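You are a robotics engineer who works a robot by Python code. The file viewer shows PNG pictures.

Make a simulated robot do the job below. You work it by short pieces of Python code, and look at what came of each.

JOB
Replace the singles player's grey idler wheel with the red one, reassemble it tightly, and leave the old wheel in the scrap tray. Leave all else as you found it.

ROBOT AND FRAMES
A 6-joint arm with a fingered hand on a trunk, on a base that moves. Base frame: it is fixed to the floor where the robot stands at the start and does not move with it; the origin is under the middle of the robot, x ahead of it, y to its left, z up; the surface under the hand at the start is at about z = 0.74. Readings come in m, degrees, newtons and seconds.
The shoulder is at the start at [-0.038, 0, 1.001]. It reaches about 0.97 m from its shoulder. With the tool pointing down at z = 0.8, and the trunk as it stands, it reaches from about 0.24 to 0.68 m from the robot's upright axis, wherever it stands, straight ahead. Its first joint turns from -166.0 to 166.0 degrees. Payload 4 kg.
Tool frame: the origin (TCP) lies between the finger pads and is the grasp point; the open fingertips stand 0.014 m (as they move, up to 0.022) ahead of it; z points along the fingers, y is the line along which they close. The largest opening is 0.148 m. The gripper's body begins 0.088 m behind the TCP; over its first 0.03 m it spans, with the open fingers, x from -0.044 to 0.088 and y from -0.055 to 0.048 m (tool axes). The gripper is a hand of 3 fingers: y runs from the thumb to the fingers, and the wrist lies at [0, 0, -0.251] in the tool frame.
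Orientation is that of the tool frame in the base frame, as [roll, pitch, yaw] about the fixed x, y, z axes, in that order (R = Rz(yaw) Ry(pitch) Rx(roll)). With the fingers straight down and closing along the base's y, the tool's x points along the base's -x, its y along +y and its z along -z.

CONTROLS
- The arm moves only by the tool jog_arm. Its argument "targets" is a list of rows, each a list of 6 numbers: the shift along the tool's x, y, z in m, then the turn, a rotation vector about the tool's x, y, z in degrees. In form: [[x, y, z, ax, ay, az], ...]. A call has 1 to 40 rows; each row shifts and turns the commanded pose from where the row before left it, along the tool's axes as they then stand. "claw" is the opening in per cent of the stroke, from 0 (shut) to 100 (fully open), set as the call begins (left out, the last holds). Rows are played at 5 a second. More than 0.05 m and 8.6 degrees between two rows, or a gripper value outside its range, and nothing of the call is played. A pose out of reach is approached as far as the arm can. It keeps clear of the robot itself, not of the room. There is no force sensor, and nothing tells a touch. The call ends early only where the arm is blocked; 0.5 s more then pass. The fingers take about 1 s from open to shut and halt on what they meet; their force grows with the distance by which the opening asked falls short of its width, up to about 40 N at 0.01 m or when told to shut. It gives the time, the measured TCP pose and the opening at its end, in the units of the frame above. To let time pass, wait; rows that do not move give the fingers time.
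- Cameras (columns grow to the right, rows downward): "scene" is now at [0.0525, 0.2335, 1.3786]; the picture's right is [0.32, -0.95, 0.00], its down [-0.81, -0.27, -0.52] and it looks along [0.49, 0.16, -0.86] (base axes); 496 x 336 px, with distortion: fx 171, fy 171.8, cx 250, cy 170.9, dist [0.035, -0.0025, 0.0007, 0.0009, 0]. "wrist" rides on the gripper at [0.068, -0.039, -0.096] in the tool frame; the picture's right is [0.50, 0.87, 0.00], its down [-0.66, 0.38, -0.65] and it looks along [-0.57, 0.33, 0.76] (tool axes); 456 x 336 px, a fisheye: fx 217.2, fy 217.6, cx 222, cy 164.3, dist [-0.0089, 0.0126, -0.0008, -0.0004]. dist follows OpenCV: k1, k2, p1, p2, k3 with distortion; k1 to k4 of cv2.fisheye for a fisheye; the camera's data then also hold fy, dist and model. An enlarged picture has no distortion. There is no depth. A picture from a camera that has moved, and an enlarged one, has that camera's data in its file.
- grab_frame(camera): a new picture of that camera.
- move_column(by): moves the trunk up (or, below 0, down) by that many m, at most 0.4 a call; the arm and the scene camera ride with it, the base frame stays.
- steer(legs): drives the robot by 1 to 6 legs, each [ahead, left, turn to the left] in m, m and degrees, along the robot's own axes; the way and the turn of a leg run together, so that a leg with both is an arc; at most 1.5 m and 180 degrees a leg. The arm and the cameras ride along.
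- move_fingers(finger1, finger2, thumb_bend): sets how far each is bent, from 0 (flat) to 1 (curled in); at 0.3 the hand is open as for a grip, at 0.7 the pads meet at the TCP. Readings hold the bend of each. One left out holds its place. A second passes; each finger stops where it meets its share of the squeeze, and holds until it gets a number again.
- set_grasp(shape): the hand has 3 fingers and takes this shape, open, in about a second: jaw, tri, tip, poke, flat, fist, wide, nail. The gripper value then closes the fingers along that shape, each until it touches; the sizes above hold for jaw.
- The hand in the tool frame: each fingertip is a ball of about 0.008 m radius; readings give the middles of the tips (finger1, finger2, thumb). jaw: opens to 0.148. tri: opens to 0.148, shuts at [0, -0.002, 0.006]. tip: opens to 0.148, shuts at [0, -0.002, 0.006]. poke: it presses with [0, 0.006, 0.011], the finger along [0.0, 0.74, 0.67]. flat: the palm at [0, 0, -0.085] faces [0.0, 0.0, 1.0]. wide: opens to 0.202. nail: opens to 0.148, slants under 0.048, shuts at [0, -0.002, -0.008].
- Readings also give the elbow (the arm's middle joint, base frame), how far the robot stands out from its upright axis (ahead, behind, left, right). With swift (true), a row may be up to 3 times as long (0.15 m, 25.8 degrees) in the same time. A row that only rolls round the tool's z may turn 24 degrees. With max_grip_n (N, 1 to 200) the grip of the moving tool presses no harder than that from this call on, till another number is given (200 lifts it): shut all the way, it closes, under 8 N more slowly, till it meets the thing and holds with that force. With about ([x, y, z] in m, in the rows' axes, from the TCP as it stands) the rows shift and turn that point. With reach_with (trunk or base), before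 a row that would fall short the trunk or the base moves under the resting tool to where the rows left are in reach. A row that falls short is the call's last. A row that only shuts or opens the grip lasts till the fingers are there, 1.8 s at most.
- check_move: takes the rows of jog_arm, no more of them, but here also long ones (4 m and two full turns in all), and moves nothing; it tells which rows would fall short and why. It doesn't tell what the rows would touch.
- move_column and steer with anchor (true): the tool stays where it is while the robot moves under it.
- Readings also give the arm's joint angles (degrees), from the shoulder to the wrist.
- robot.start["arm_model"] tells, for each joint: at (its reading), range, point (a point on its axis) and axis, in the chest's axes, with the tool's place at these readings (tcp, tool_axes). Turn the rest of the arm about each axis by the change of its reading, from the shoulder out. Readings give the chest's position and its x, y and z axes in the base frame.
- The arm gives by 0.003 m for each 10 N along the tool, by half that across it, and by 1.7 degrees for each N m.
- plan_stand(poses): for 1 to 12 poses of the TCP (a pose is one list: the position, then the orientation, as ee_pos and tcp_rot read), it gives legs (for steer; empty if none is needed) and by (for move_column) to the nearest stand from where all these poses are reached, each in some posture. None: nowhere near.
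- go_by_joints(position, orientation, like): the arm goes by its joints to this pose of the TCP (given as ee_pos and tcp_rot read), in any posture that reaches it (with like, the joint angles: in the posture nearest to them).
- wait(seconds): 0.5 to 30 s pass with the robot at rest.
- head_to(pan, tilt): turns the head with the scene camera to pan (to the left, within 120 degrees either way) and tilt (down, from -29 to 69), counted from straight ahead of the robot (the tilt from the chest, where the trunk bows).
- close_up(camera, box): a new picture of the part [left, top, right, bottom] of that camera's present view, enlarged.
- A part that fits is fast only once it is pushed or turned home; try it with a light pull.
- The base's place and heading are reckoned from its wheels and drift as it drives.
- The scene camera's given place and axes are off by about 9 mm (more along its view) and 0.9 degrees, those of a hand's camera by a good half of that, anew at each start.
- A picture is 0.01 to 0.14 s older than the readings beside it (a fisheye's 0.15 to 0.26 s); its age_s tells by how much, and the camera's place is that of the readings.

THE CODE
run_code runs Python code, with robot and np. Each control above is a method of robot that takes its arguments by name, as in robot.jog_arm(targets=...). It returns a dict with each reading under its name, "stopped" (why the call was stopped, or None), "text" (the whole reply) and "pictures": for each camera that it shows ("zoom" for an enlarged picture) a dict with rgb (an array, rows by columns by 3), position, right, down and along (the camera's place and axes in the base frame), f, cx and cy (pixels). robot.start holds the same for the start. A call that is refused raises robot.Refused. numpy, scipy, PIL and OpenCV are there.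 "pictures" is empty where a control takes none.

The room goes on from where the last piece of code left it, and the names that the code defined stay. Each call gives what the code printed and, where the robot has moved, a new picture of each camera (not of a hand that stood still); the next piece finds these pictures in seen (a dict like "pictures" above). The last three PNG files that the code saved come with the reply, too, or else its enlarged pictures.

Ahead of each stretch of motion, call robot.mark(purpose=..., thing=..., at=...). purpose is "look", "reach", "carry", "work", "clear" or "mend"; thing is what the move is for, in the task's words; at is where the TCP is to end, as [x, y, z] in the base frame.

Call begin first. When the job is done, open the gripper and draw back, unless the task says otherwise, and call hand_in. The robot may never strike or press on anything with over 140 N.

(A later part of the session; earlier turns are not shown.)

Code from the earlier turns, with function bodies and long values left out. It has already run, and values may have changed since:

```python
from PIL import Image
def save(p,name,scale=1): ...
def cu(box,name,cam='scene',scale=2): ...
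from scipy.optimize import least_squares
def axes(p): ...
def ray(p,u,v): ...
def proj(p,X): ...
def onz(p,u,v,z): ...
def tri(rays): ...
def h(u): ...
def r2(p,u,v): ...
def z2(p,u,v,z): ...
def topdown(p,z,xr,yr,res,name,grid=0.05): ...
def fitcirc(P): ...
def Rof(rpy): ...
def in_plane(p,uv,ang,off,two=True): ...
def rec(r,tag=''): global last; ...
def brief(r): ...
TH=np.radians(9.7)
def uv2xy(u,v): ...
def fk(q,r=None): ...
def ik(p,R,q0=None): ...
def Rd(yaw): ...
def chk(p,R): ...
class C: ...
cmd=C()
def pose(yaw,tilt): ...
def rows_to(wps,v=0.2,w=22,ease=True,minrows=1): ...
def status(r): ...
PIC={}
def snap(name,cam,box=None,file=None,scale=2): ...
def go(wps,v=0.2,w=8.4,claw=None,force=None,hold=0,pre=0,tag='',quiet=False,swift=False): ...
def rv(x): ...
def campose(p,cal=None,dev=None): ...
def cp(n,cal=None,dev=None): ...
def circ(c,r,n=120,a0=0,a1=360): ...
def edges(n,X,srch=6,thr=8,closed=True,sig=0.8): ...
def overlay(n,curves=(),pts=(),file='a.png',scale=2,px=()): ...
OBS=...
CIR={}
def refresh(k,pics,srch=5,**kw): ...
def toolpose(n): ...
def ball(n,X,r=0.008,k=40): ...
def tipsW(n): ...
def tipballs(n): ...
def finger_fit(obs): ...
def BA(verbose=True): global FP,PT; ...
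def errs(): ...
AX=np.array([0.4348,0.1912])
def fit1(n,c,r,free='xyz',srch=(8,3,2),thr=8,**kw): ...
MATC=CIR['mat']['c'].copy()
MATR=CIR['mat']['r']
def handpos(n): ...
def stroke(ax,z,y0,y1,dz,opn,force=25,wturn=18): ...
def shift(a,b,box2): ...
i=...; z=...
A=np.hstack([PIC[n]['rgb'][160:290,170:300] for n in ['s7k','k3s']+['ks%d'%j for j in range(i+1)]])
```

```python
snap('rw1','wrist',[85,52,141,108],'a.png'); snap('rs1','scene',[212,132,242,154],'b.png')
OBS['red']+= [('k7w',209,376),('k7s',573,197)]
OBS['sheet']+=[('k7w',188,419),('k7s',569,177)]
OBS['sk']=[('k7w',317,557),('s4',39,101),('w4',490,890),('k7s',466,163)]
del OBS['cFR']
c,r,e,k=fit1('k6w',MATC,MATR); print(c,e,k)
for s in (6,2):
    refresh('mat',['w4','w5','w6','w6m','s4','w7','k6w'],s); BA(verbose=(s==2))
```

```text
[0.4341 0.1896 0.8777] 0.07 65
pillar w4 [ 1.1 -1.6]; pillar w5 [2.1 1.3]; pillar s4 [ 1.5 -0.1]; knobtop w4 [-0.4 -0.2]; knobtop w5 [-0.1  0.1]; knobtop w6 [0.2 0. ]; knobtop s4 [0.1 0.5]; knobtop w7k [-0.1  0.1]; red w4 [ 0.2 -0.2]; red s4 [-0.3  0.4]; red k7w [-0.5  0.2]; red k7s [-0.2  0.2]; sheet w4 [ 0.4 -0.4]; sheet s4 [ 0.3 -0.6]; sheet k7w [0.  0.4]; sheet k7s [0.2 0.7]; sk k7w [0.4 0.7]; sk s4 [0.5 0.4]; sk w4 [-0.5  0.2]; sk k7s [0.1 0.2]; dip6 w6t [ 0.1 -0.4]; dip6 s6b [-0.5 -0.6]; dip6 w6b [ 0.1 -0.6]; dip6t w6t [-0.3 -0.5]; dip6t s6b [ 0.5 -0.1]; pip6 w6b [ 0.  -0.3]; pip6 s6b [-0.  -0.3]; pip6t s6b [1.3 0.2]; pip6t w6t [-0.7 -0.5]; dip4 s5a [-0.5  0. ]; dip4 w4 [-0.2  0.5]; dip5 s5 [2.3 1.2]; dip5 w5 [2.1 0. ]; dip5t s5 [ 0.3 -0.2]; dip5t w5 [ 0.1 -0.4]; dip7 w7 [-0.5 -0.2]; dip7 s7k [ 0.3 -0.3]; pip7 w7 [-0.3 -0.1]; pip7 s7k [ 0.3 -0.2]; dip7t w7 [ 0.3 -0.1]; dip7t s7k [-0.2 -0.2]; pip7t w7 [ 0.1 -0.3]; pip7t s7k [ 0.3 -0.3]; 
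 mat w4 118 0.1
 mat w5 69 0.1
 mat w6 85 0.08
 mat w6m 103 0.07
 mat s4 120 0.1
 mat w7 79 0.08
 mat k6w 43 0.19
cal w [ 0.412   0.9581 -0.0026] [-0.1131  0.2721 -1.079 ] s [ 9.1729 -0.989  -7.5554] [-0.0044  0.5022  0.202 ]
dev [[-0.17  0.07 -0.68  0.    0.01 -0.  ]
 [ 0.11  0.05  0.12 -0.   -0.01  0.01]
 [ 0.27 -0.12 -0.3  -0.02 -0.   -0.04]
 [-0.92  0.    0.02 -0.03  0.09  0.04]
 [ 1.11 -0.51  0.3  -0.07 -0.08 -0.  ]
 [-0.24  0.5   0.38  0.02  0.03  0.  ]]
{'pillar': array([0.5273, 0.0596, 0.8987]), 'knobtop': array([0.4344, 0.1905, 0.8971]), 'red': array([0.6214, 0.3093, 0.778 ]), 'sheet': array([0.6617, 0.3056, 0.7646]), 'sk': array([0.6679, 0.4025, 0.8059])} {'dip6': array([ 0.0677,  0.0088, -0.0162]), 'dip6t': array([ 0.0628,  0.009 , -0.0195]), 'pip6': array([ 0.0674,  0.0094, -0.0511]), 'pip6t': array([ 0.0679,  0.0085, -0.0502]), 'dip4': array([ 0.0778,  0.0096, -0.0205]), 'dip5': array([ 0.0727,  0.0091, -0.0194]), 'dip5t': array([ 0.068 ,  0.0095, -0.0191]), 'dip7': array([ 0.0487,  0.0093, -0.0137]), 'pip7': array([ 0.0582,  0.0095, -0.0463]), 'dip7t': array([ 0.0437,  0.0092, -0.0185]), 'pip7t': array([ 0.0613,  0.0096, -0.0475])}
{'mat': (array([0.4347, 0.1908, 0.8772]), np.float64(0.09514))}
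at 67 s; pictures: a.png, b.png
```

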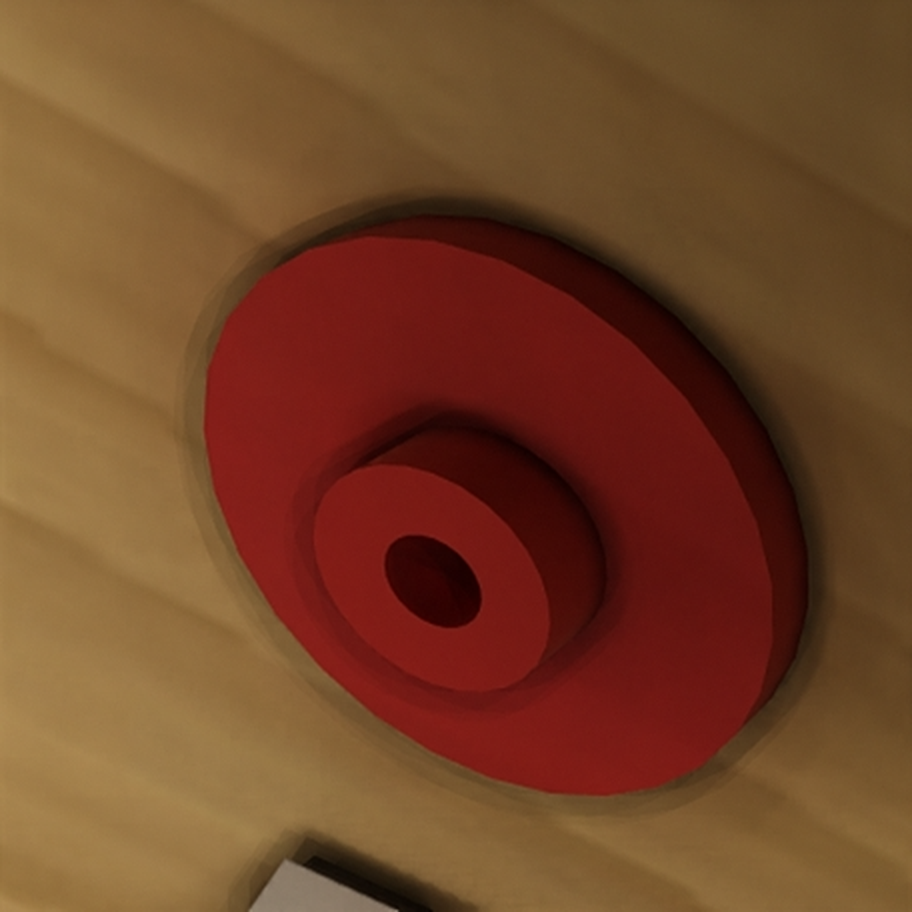

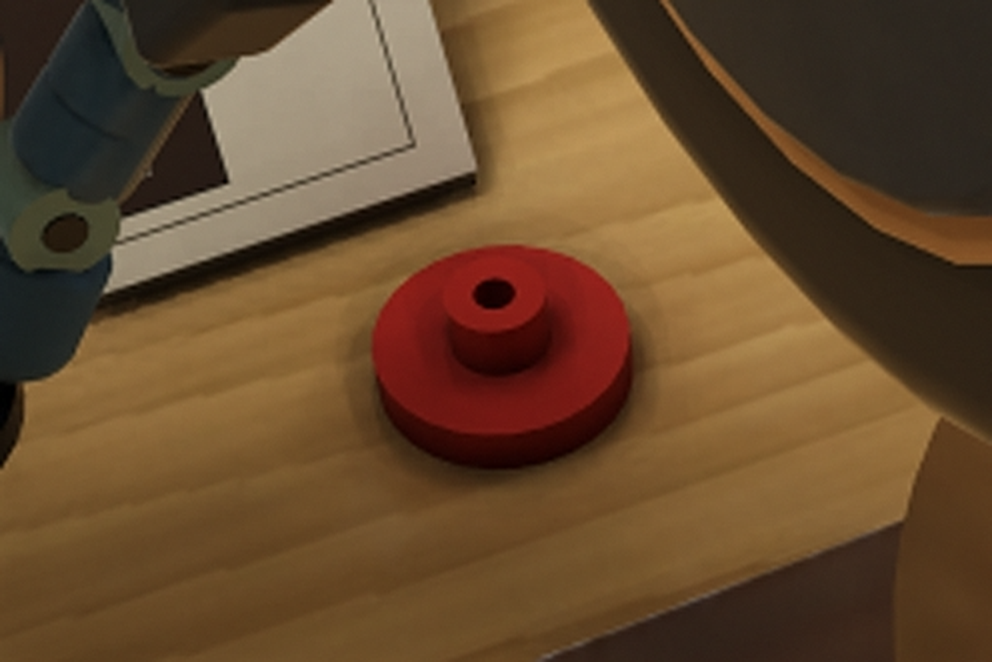

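```python
def fitpts(n,pts,c,r,free):
    x=np.r_[c,r].astype(float); idx=['xyzr'.index(k) for k in free]; q=cp(n); o=q['position']; D=np.array([r2(q,*a)[1] for a in pts])
    def f(y):
        z=x.copy();z[idx]=y;t=(z[2]-o[2])/D[:,2];P=o+D*t[:,None];return (np.linalg.norm(P[:,:2]-z[:2],axis=1)-z[3])*1e3
    so=least_squares(f,x[idx],x_scale=1e-3); x[idx]=so.x; return x.round(4),so.fun.round(2)
def T2(*obs):
    X,e=tri([r2(cp(n),u,v) for n,u,v in obs]); return X,np.round(np.array(e)*1e3,2)
X,e=T2(('rw1',433,581),('rs1',493,294)); print(X,e); RED=X
print('hole',fitpts('rw1',[(385,568),(418,535),(482,597),(448,628)],X,0.003,'r'))
print('hub',fitpts('rw1',[(314,537),(390,464),(550,610),(480,691)],X,0.008,'r'))
print('disc top',fitpts('rw1',[(204,420),(385,236),(580,300),(772,620),(600,795),(330,680)],X-[0,0,.01],0.02,'zr'))
print('disc top s',fitpts('rs1',[(372,345),(505,245),(632,335),(495,434)],X-[0,0,.01],0.02,'zr'))
print('disc bot',fitpts('rw1',[(460,216),(680,310),(800,520)],X-[0,0,.018],0.02,'z'),fitpts('rs1',[(500,468),(420,450),(580,445)],X-[0,0,.018],0.02,'z'))
for n,uv in [('tray',(420,495)),('tray',(571,434)),('tray',(624,548)),('tray',(462,622))]: print(n,z2(cp('k7s'),*uv,0.780))
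topdown(cp(robot.grab_frame(camera='scene')['pictures']['scene']|dict(cam='scene')),0.78,(0.1,0.8),(0.2,0.9),0.001,'a.png');
```

```text
[0.6196 0.31   0.7803] [0.29 0.29]
hole (array([0.6196, 0.31  , 0.7803, 0.0033]), array([-0.37, -0.07,  0.36,  0.08]))
hub (array([0.6196, 0.31  , 0.7803, 0.0079]), array([-0.38, -0.04,  0.37,  0.05]))
disc top (array([0.6196, 0.31  , 0.7701, 0.0202]), array([-0.32, -0.18,  0.1 ,  0.08,  0.11,  0.21]))
disc top s (array([0.6196, 0.31  , 0.7705, 0.0204]), array([-0.48, -0.04,  0.72, -0.2 ]))
disc bot (array([0.6196, 0.31  , 0.7614, 0.02  ]), array([-0.35,  0.32, -0.2 ])) (array([0.6196, 0.31  , 0.7623, 0.02  ]), array([-0.08,  0.16, -0.04]))
tray [0.3444 0.4891 0.78  ]
tray [0.3634 0.3659 0.78  ]
tray [0.2591 0.3478 0.78  ]
tray [0.2391 0.4712 0.78  ]
at 67 s; pictures: a.png
```

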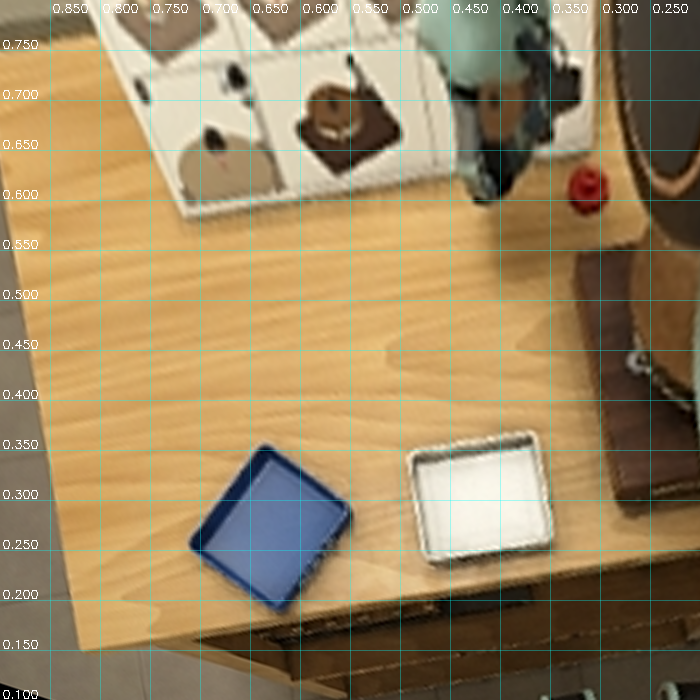

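```python
TZ=0.762
KN=np.array([0.578,0.405])
go([((*KN,0.795),186),((*KN,0.7790),186)],v=[0.1,0.03])
snap('kn0','wrist',[165,85,275,195],'a.png')
robot.mark(purpose='clear',thing='knob',at=[*KN,0.82])
go([],claw=32,hold=2)
snap('kn1','wrist',[165,85,275,195],'b.png'); snap('kn1s','scene',[185,125,235,165],'c.png')
```

```text
t68.4 cmd [0.578 0.405 0.779] yaw 186.0 err mm [0.  0.5 1.3] deg [ 0.2  0.1 -0.1] w 0.0233 J7 -74.4 chest [-0.0659, 0.1767, 1.0065]
t69.5 cmd [0.578 0.405 0.779] yaw 186.0 err mm [-0.2 -0.5 -0.2] deg [ 0.2  0.1 -0.1] w 0.0471 J7 -74.4 chest [-0.0658, 0.1768, 1.0064]
at 70 s; pictures: scene, wrist, a.png, b.png, c.png
```

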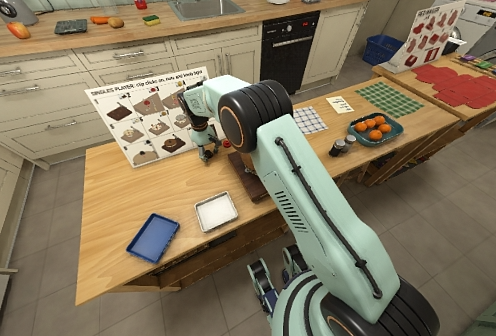

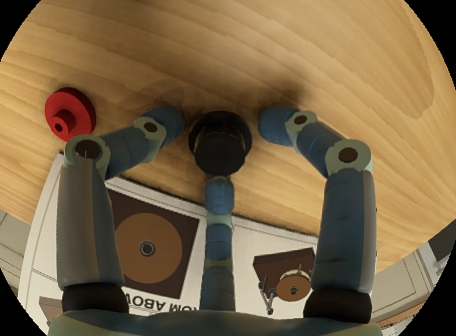

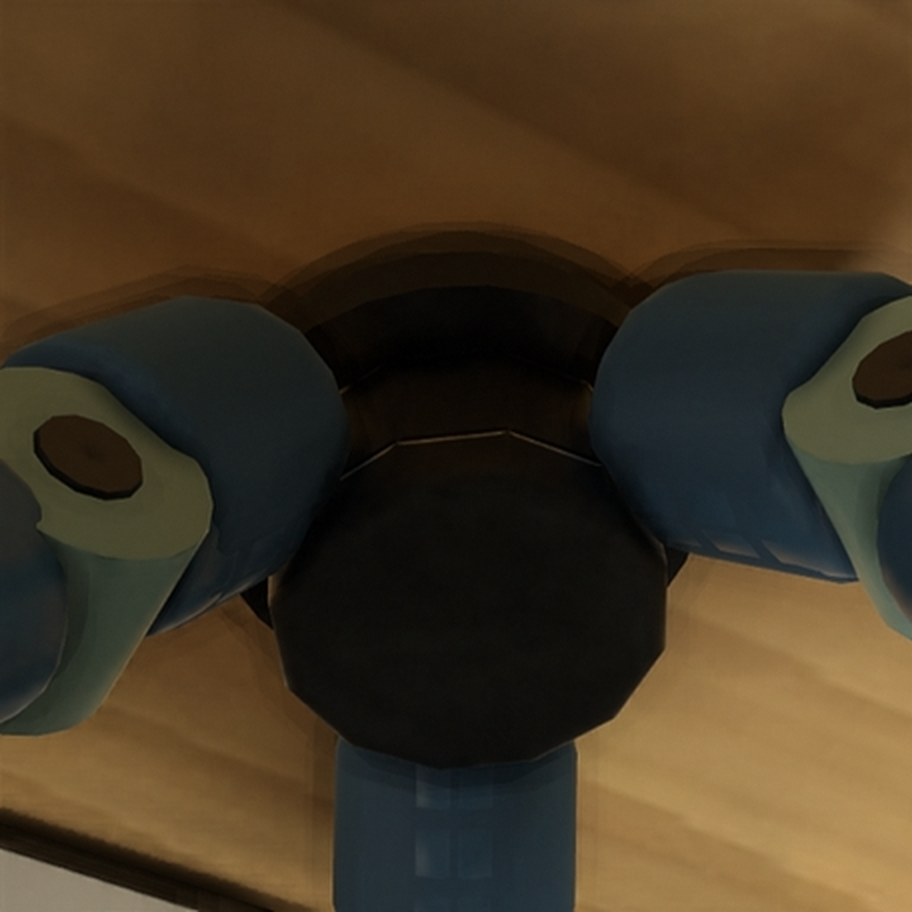

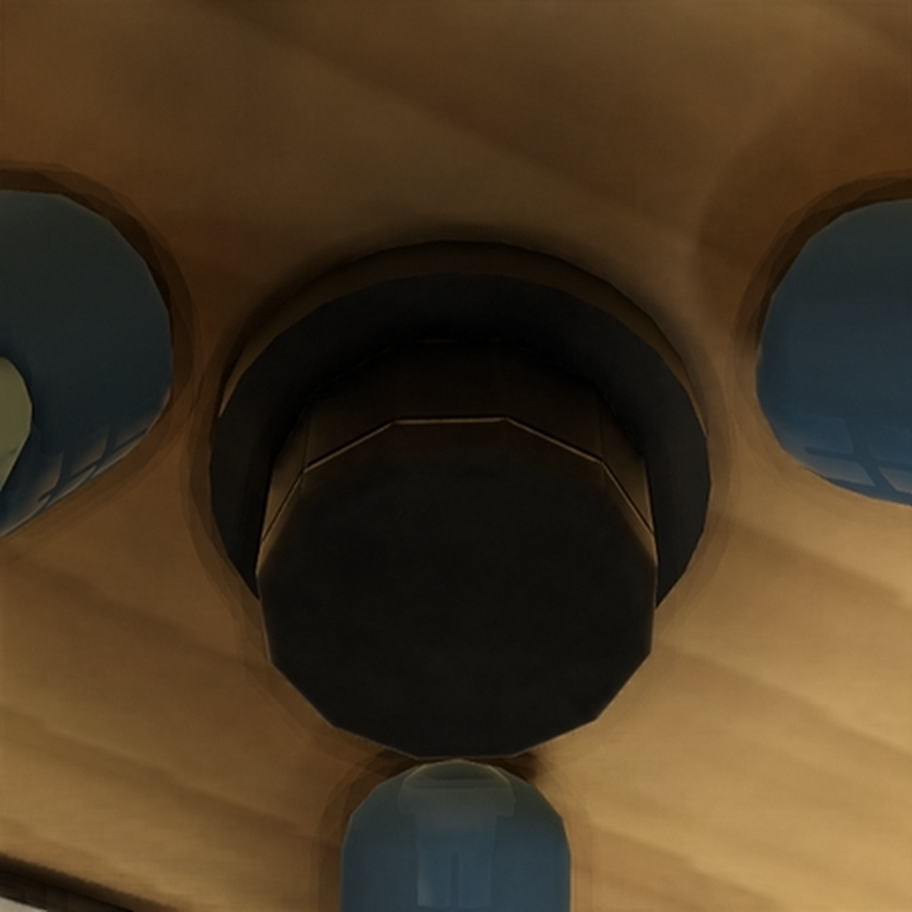

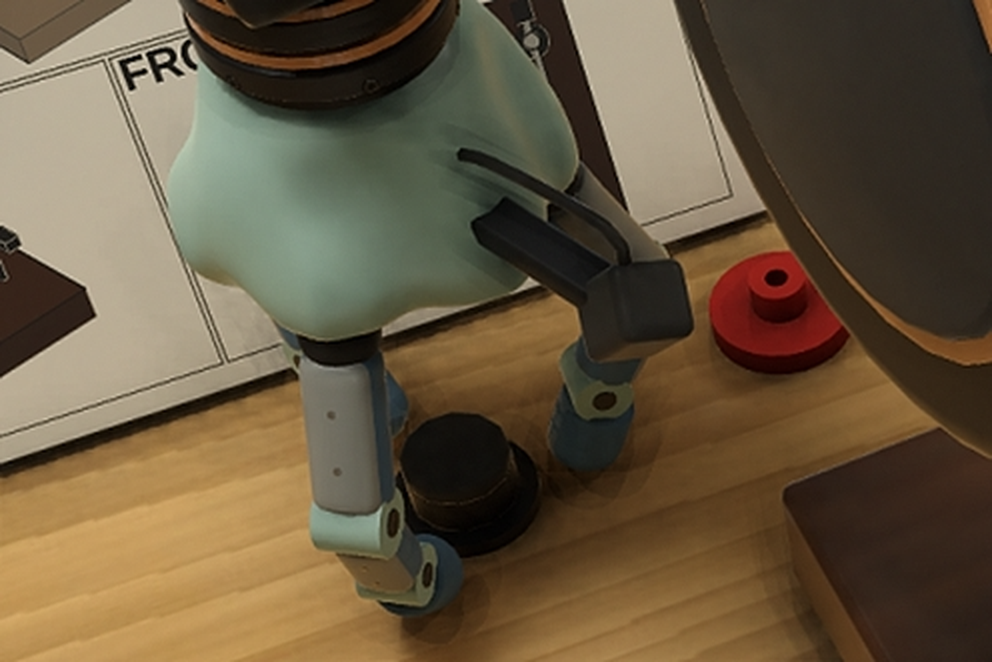

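```python
MATC=CIR['mat']['c'].copy(); MATR=CIR['mat']['r']; AX=MATC[:2].copy()
go([((*KN,0.815),186)],v=0.12,quiet=True)
robot.mark(purpose='reach',thing='mat',at=[*AX,0.87])
go([((0.555,0.37,0.89),194),((0.49,0.275,0.93),206),((*AX,0.92),216)],v=0.2,claw=100)
r=rec(robot.set_grasp(shape='wide'),'wide'); r['cmd']=(cmd.p.copy(),cmd.R.copy(),cmd.yaw); status(r); print(r['fingertips'],r['bend'])
snap('m0','wrist',[20,0,440,300]);snap('m0f','wrist'); snap('m0s','scene',[215,100,320,185]); snap('sp3','wrist',[195,90,245,140],'c.png')
overlay('m0',tipballs('m0')+[circ(MATC,MATR)],file='a.png'); overlay('m0s',tipballs('m0s'),file='b.png')
```

```text
t72.8 cmd [0.4347 0.1908 0.92  ] yaw 216.0 err mm [-0.3  0.1  1.3] deg [ 0.3 -0.4  0.2] w 0.148 J7 -126.3 chest [-0.0657, 0.1769, 1.0064]
t73.7 cmd [0.4347 0.1908 0.92  ] yaw 216.0 err mm [-0.1  0.4  1.4] deg [ 0.2 -0.2  0.1] w 0.2015 J7 -126.0 chest [-0.0658, 0.1768, 1.0064]
[[0.0953, 0.0545, -0.0129], [-0.0947, 0.0547, -0.0108], [0.0008, -0.1101, -0.0132]] [0.05, 0.05, 0.0]
at 74 s; pictures: scene, wrist, c.png, a.png, b.png
```

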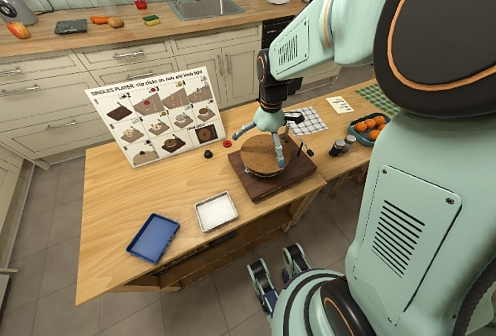

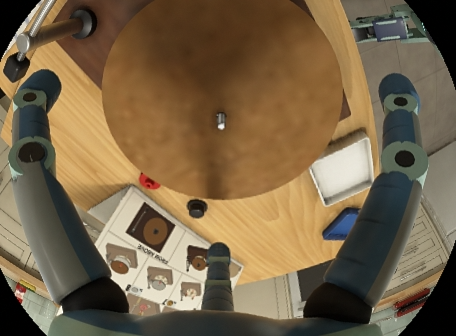

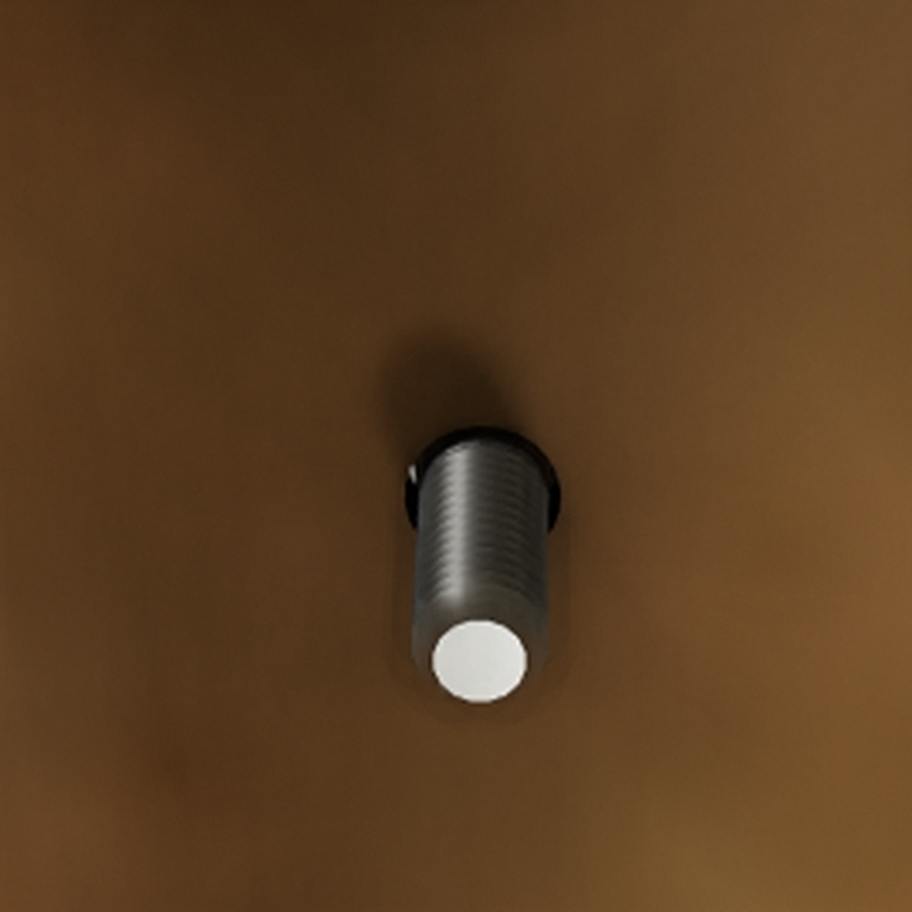

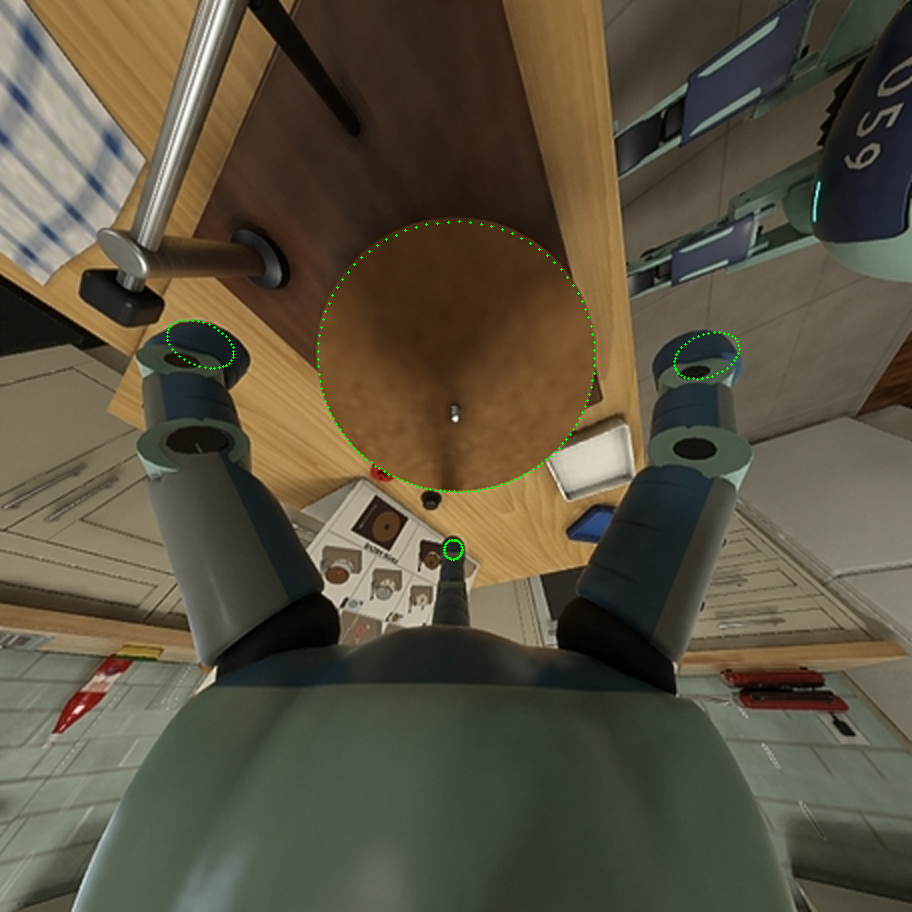

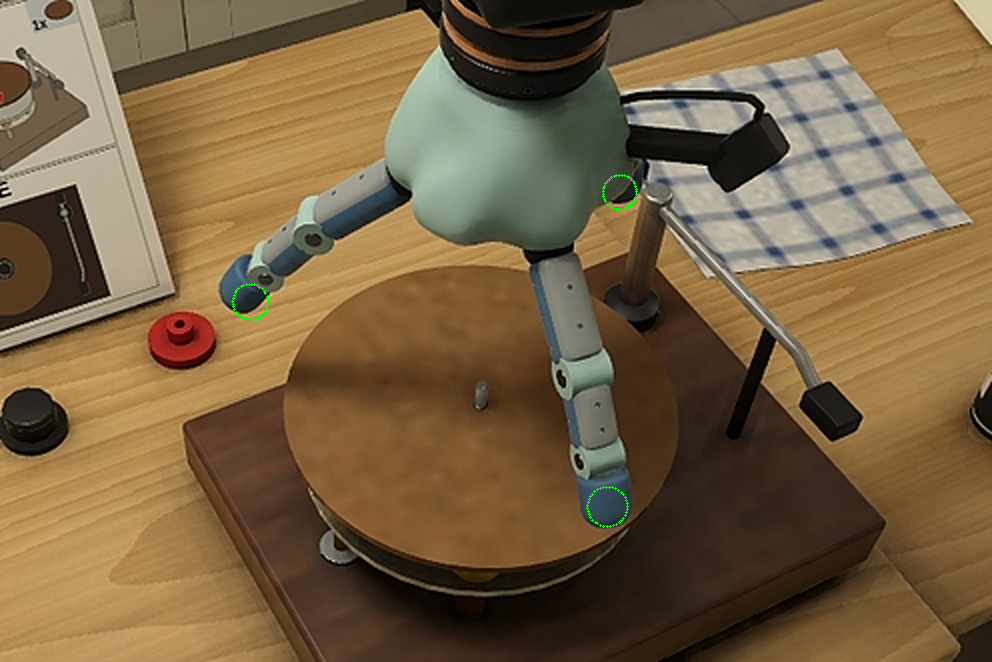

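```python
print('dip',finger_fit([('m0',696,371,30),('m0s',579,462,30),('m0s',265,278,150)]))
print('pip',finger_fit([('m0',695,447,30),('m0s',562,380,30),('m0s',313,239,150)]))
def fplane(n,u,v,ang,w=0.0093):
    p,R=toolpose(n); o,d=r2(cp(n),u,v); o=R.T@(o-p); d=R.T@d; a=np.radians(ang); e=np.array([np.cos(a),np.sin(a),0]); nn=np.array([-np.sin(a),np.cos(a),0])
    if nn@o<0: nn=-nn
    X=o+d*(w-nn@o)/(nn@d); return np.round([X@e,X[2]],4)
print('thumb dip',fplane('m0',182,359,270),'pip',fplane('m0',198,440,270))
print('spindle top',T2(('sp3',479,661),('m0s',482,384)), fitpts('sp3',[(432,661),(527,661),(479,620),(479,703)],[*AX,0.891],0.002,'xyr'))
print('mat hole',fitpts('sp3',[(405,497),(561,497),(483,426),(430,445),(540,445)],MATC,0.0035,'xyr'))
print(fit1('m0',MATC,MATR))
snap('m0z','scene',[228,128,258,150],'a.png'); snap('m0y','scene',[238,160,292,196],'b.png')
overlay('m0z',tipballs('m0z'),file='a.png')
```

```text
dip (array([ 0.0975,  0.0078, -0.031 ]), array([0.003 , 0.0011, 0.0037]))
pip (array([ 0.0766,  0.0091, -0.059 ]), array([0.0017, 0.0008, 0.0023]))
thumb dip [ 0.0984 -0.0345] pip [ 0.0765 -0.0592]
spindle top (array([0.4346, 0.1907, 0.8912]), array([0.35, 0.35])) (array([0.4343, 0.1905, 0.891 , 0.0021]), array([-0.01, -0.01,  0.01,  0.01]))
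mat hole (array([0.4341, 0.1901, 0.8772, 0.0036]), array([ 0.03, -0.04, -0.03, -0.03,  0.08]))
(array([0.4343, 0.1894, 0.8773]), np.float64(0.09513593803090072), 0.08, 105)
at 74 s; pictures: b.png, a.png
```

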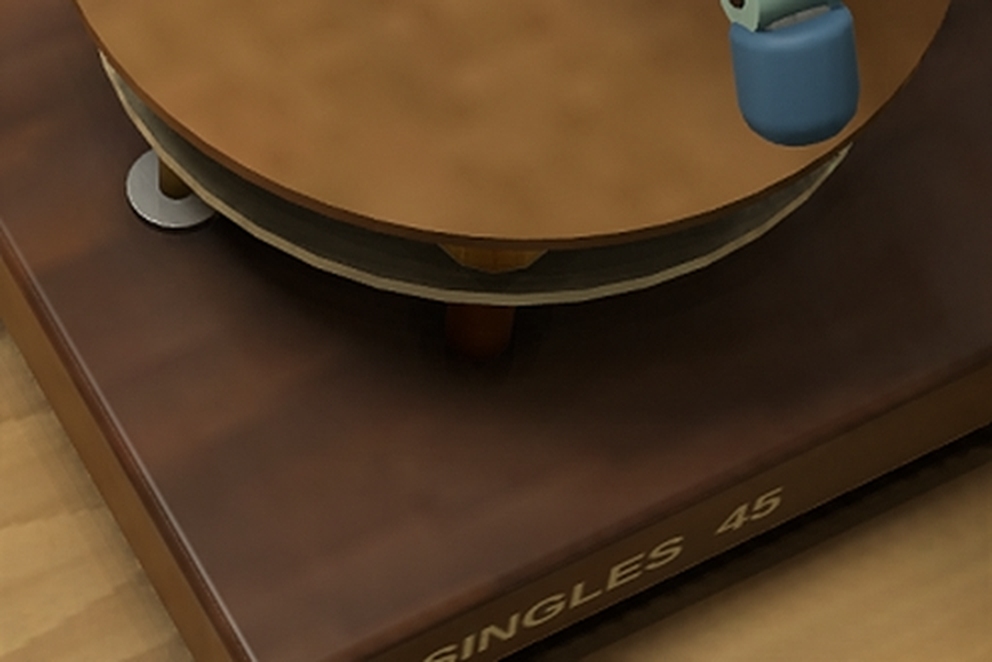

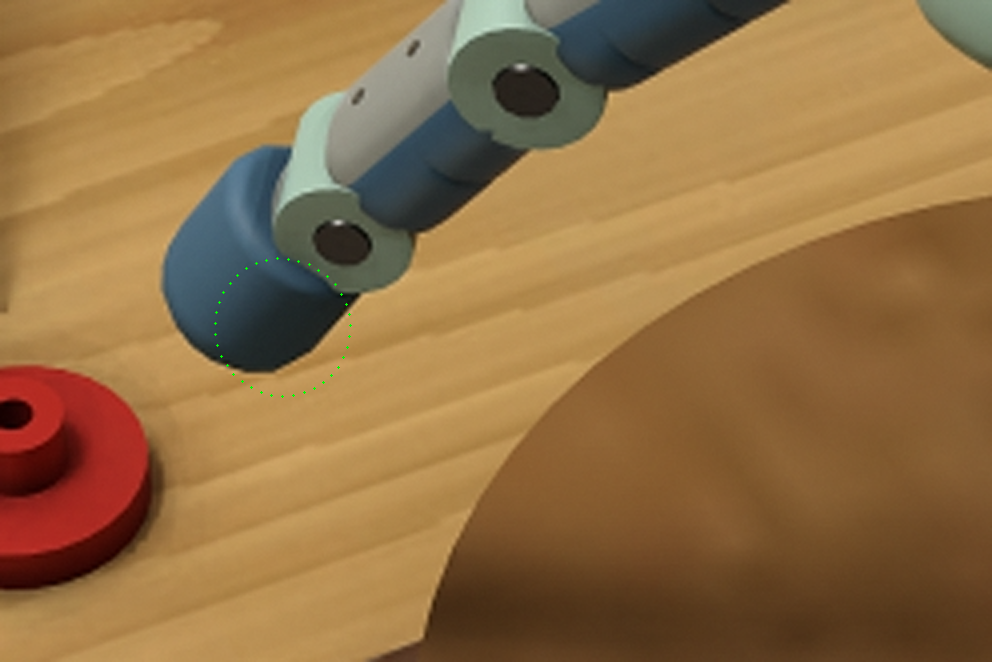

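```python
AX=np.array([0.4344,0.1902])
go([((*AX,0.885),216),((*AX,0.868),216)],v=[0.1,0.05])
go([],claw=0,force=10,hold=1); print(last['fingertips'],last['bend'])
snap('m1','wrist',[20,0,440,300],'a.png'); snap('m1s','scene',[225,115,310,190],'b.png')
robot.mark(purpose='carry',thing='mat',at=[0.3015,0.4185,0.776])
go([((*AX,0.876),216)],v=0.02); print(last['fingertips'])
snap('m2','wrist',[20,0,440,300]); snap('m2s','scene',[225,115,310,190],'c.png'); snap('m2z','wrist',[190,150,250,210])
print(fit1('m1',MATC,MATR),fit1('m2',MATC+[0,0,0.006],MATR))
```

```text
t74.9 cmd [0.4344 0.1902 0.868 ] yaw 216.0 err mm [0.7 0.8 0.4] deg [ 0.1 -0.2  0.1] w 0.2016 J7 -126.1 chest [-0.0658, 0.1768, 1.0064]
t76.4 cmd [0.4344 0.1902 0.868 ] yaw 216.0 err mm [0.2 0.3 2. ] deg [ 0.3 -0.2  0.1] w 0.1859 J7 -126.2 chest [-0.066, 0.1768, 1.0064]
[[0.0848, 0.0487, -0.0045], [-0.0854, 0.0491, -0.0053], [-0.0008, -0.0986, -0.0062]] [0.16, 0.17, 0.08]
t77.1 cmd [0.4344 0.1902 0.876 ] yaw 216.0 err mm [-0.4  0.2  0.4] deg [ 0.2 -0.2  0.1] w 0.1848 J7 -126.1 chest [-0.0659, 0.1767, 1.0064]
[[0.0849, 0.0487, -0.0052], [-0.0842, 0.0486, -0.0038], [0.0, -0.099, -0.0061]]
(array([0.4349, 0.1891, 0.8778]), np.float64(0.09513593803090072), 0.09, 103) (array([0.4353, 0.189 , 0.885 ]), np.float64(0.09513593803090072), 0.16, 105)
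at 77 s; pictures: scene, wrist, a.png, b.png, c.png
```

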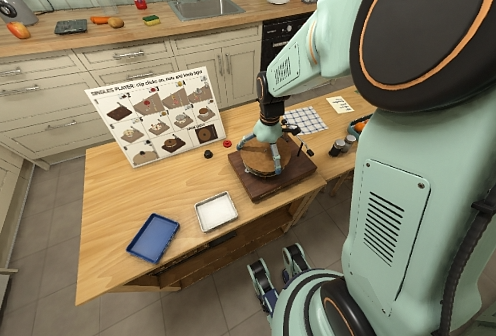

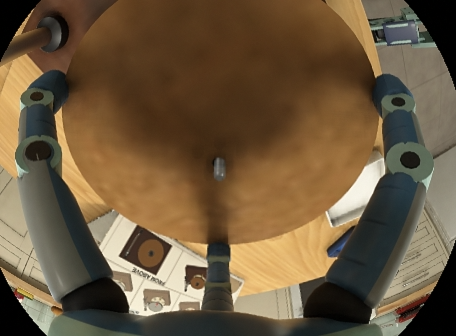

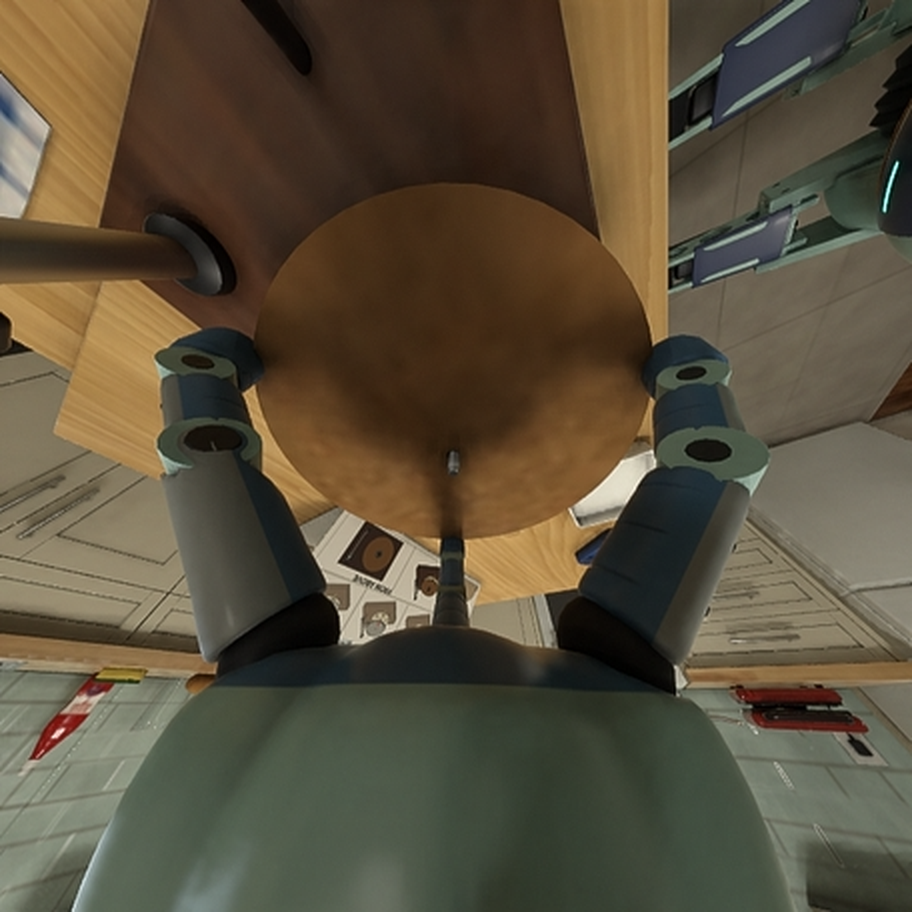

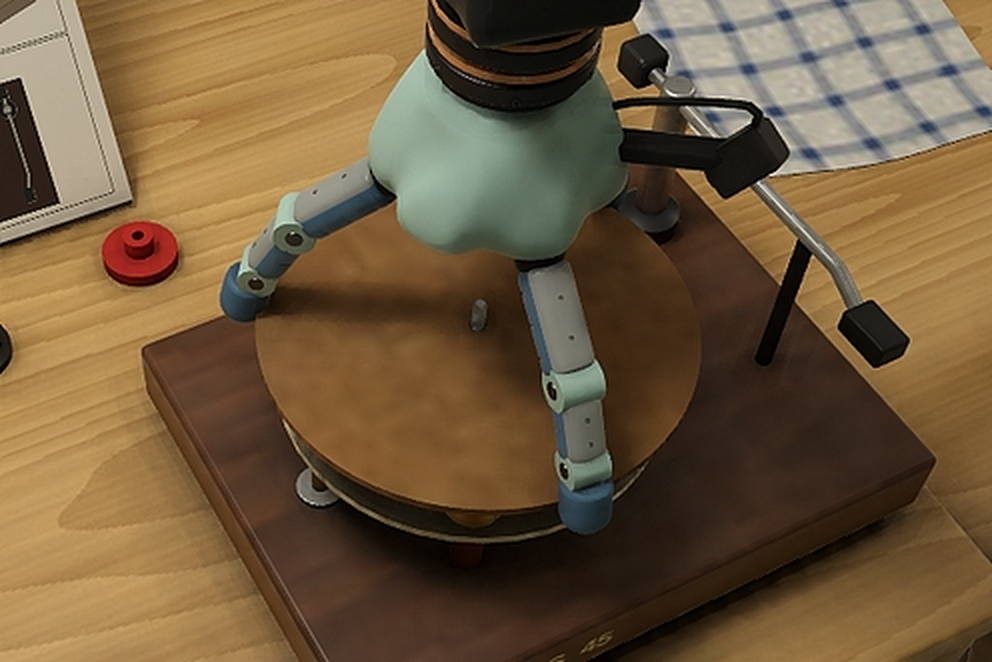

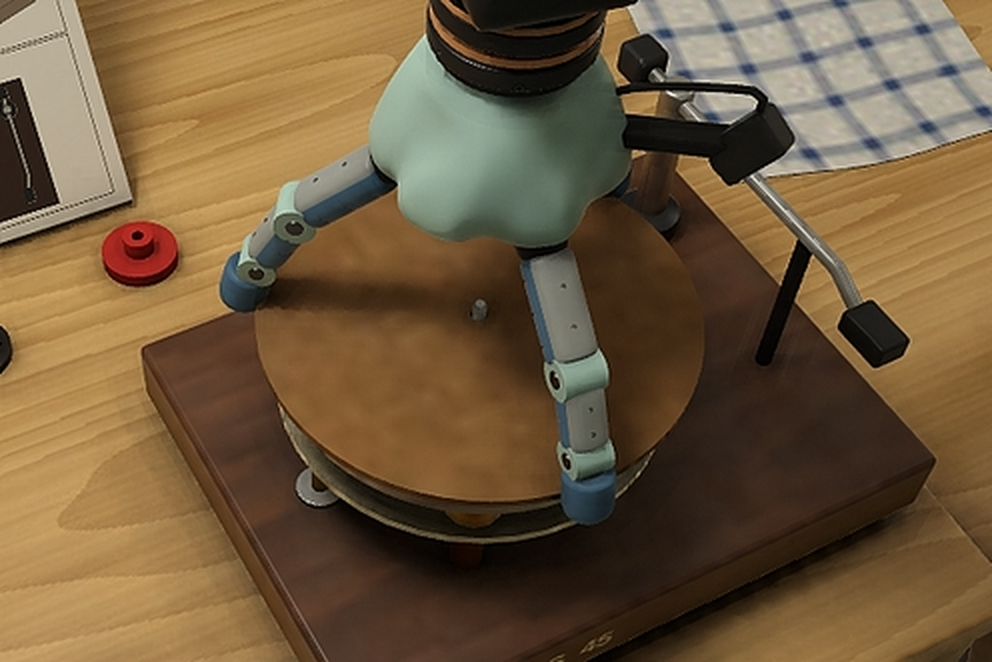

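```python
snap('tr','scene',[185,180,250,240],'b.png'); save(PIC['k6r'],'a.png',2)
```

```text
at 77 s; pictures: b.png, a.png
```

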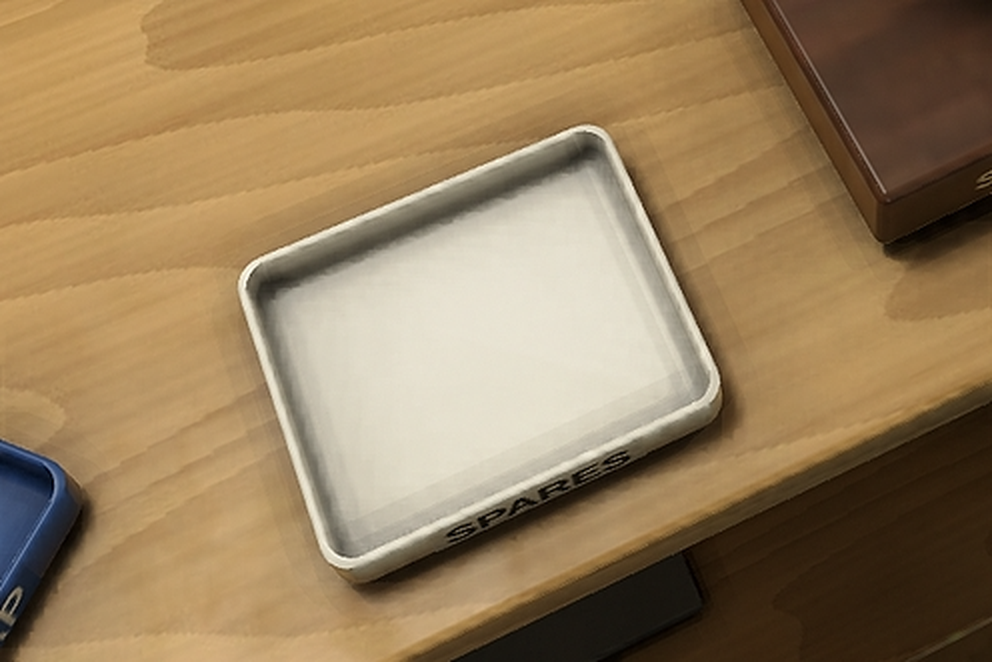

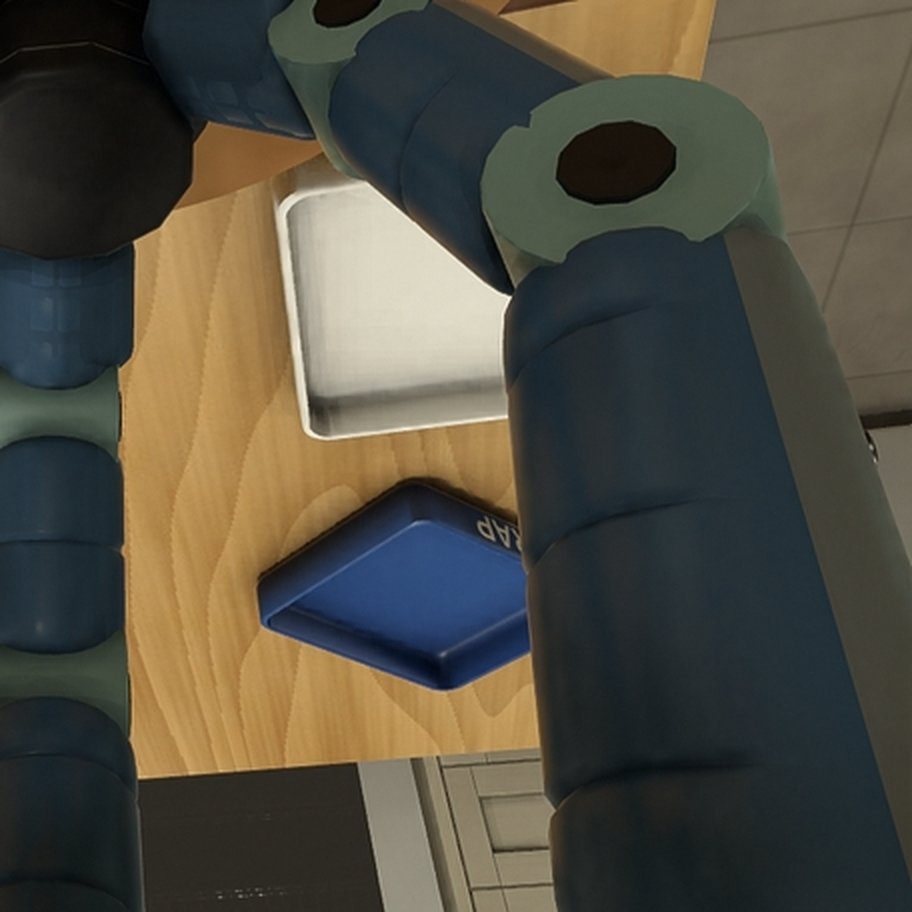

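```python
print(T2(('k6r',286,204),('tr',595,132)),T2(('k6r',311,432),('tr',246,273)))
q=cp('tr'); P=[z2(q,*u,0.782) for u in [(595,132),(246,273),(337,561),(714,394)]]; print(P,np.mean(P,0))
# wall height from the near wall: top outer edge and bottom edge
b=z2(q,540,503,TZ); o,d=r2(q,534,474); n=np.array([np.cos(TH),np.sin(TH),0]); t=(n@(b-o))/(n@d); print('rim',o+t*d)
```

```text
(array([0.3636, 0.3674, 0.7807]), array([1.42, 1.42])) (array([0.345 , 0.4892, 0.7794]), array([0.85, 0.85]))
[array([0.3616, 0.3666, 0.782 ]), array([0.3429, 0.4882, 0.782 ]), array([0.241 , 0.4721, 0.782 ]), array([0.2595, 0.3496, 0.782 ])] [0.3012 0.4191 0.782 ]
rim [0.2479 0.4091 0.7892]
at 77 s; pictures: none, as the robot has not moved
```

```python
TR=np.array([0.3015,0.419])
go([((*AX,0.895),216),((0.425,0.207,0.91),216),((0.33,0.37,0.90),216),((0.305,0.413,0.86),216),((*TR,0.80),216)],v=[0.05,0.1,0.2,0.2,0.15])
snap('m3','wrist',[20,0,440,300],'a.png'); print(fit1('m3',[*TR,0.809],MATR),last['fingertips'])
snap('m3s','scene',[150,150,290,260],'b.png')
```

```text
t80.4 cmd [0.3015 0.419  0.8   ] yaw 216.0 err mm [ 2.8 -0.4  0. ] deg [ 0.2  0.3 -0. ] w 0.185 J7 -82.0 chest [-0.0658, 0.1767, 1.0064]
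(array([0.3023, 0.4179, 0.8086]), np.float64(0.09513593803090072), 0.09, 96) [[0.0849, 0.0487, -0.0052], [-0.0847, 0.048, -0.005], [0.0004, -0.0977, -0.0061]]
at 80 s; pictures: scene, wrist, a.png, b.png
```

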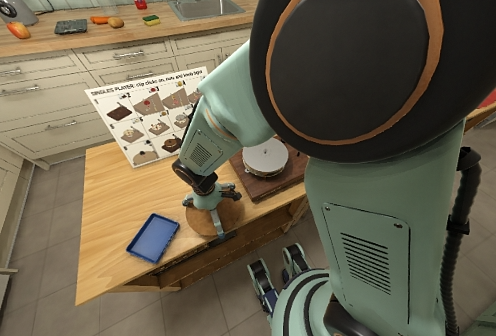

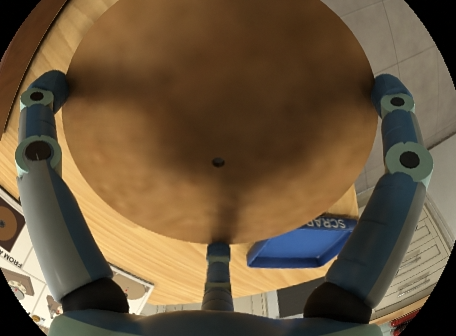

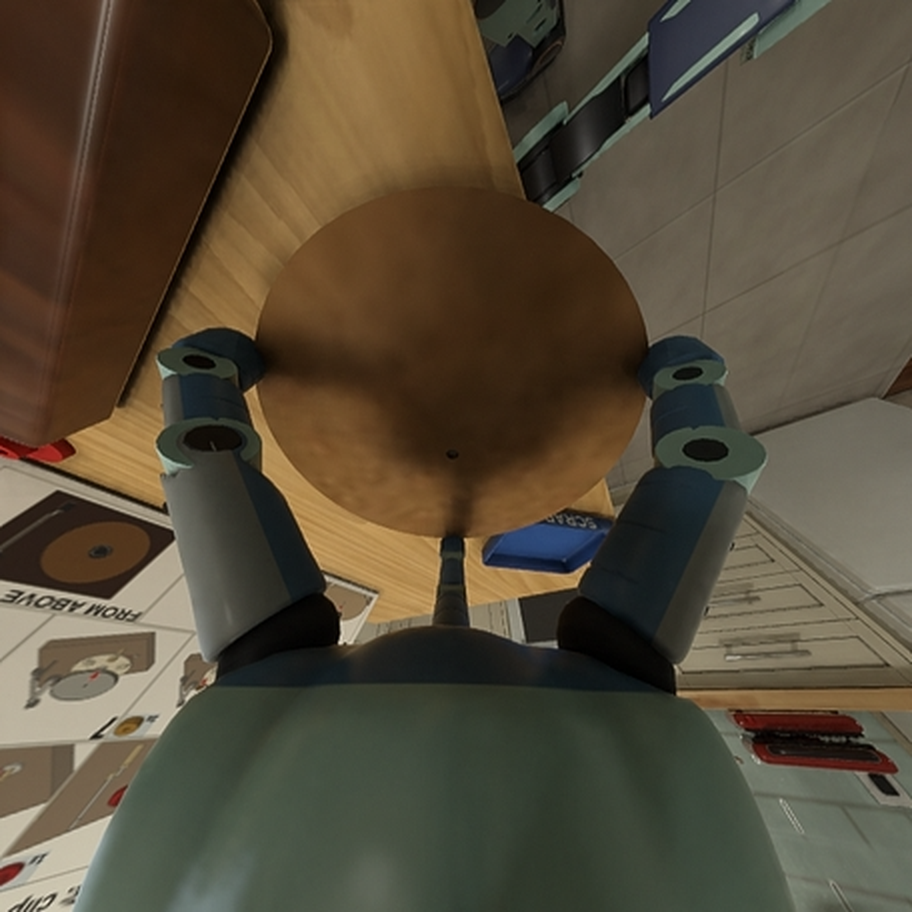

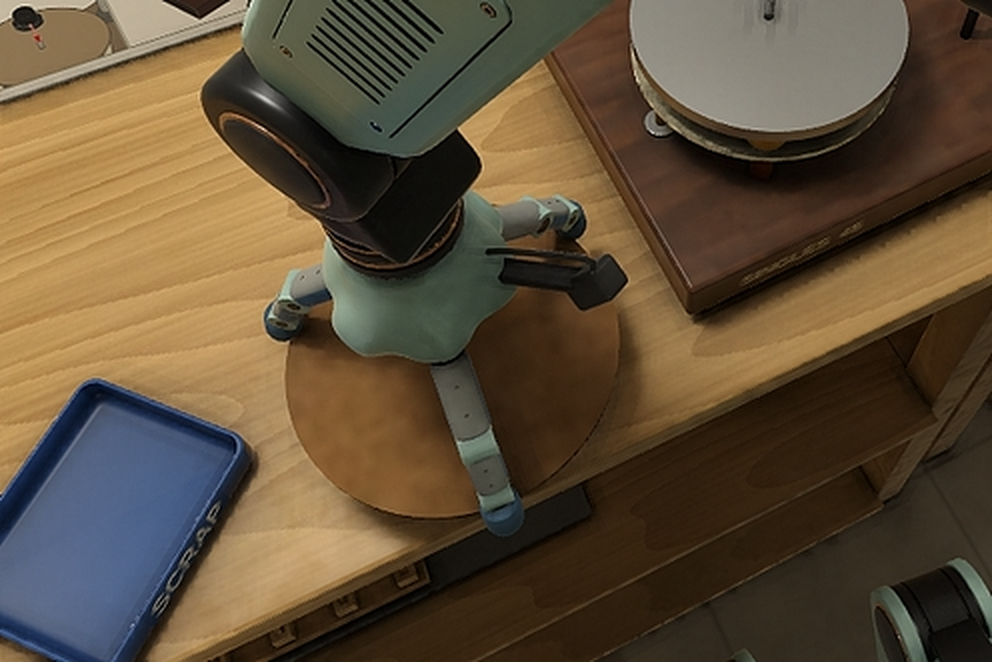

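```python
snap('p0s','scene',[232,128,298,185],'c.png')
go([((*TR,0.782),216),((*TR,0.7745),216)],v=[0.05,0.02])
snap('m4','wrist',[20,0,440,300]); print(fit1('m4',[*TR,0.783],MATR))
robot.mark(purpose='clear',thing='mat',at=[*TR,0.82])
go([],claw=100,hold=2)
snap('m5','wrist',[20,0,440,300],'a.png'); MAT2=fit1('m5',[*TR,0.783],MATR); print(MAT2)
snap('m5s','scene',[150,150,290,260],'b.png')
```

```text
t81.6 cmd [0.3015 0.419  0.7745] yaw 216.0 err mm [1.7 0.2 3.7] deg [ 0.1 -0.   0. ] w 0.1839 J7 -80.6 chest [-0.066, 0.1765, 1.0065]
(array([0.3027, 0.418 , 0.7849]), np.float64(0.09513593803090072), 0.09, 97)
t83.0 cmd [0.3015 0.419  0.7745] yaw 216.0 err mm [1.1 0.4 0.6] deg [ 0.1 -0.   0. ] w 0.2002 J7 -80.5 chest [-0.0658, 0.1768, 1.0064]
(array([0.3033, 0.4187, 0.7887]), np.float64(0.09513593803090072), 0.08, 106)
at 83 s; pictures: scene, wrist, c.png, a.png, b.png
```

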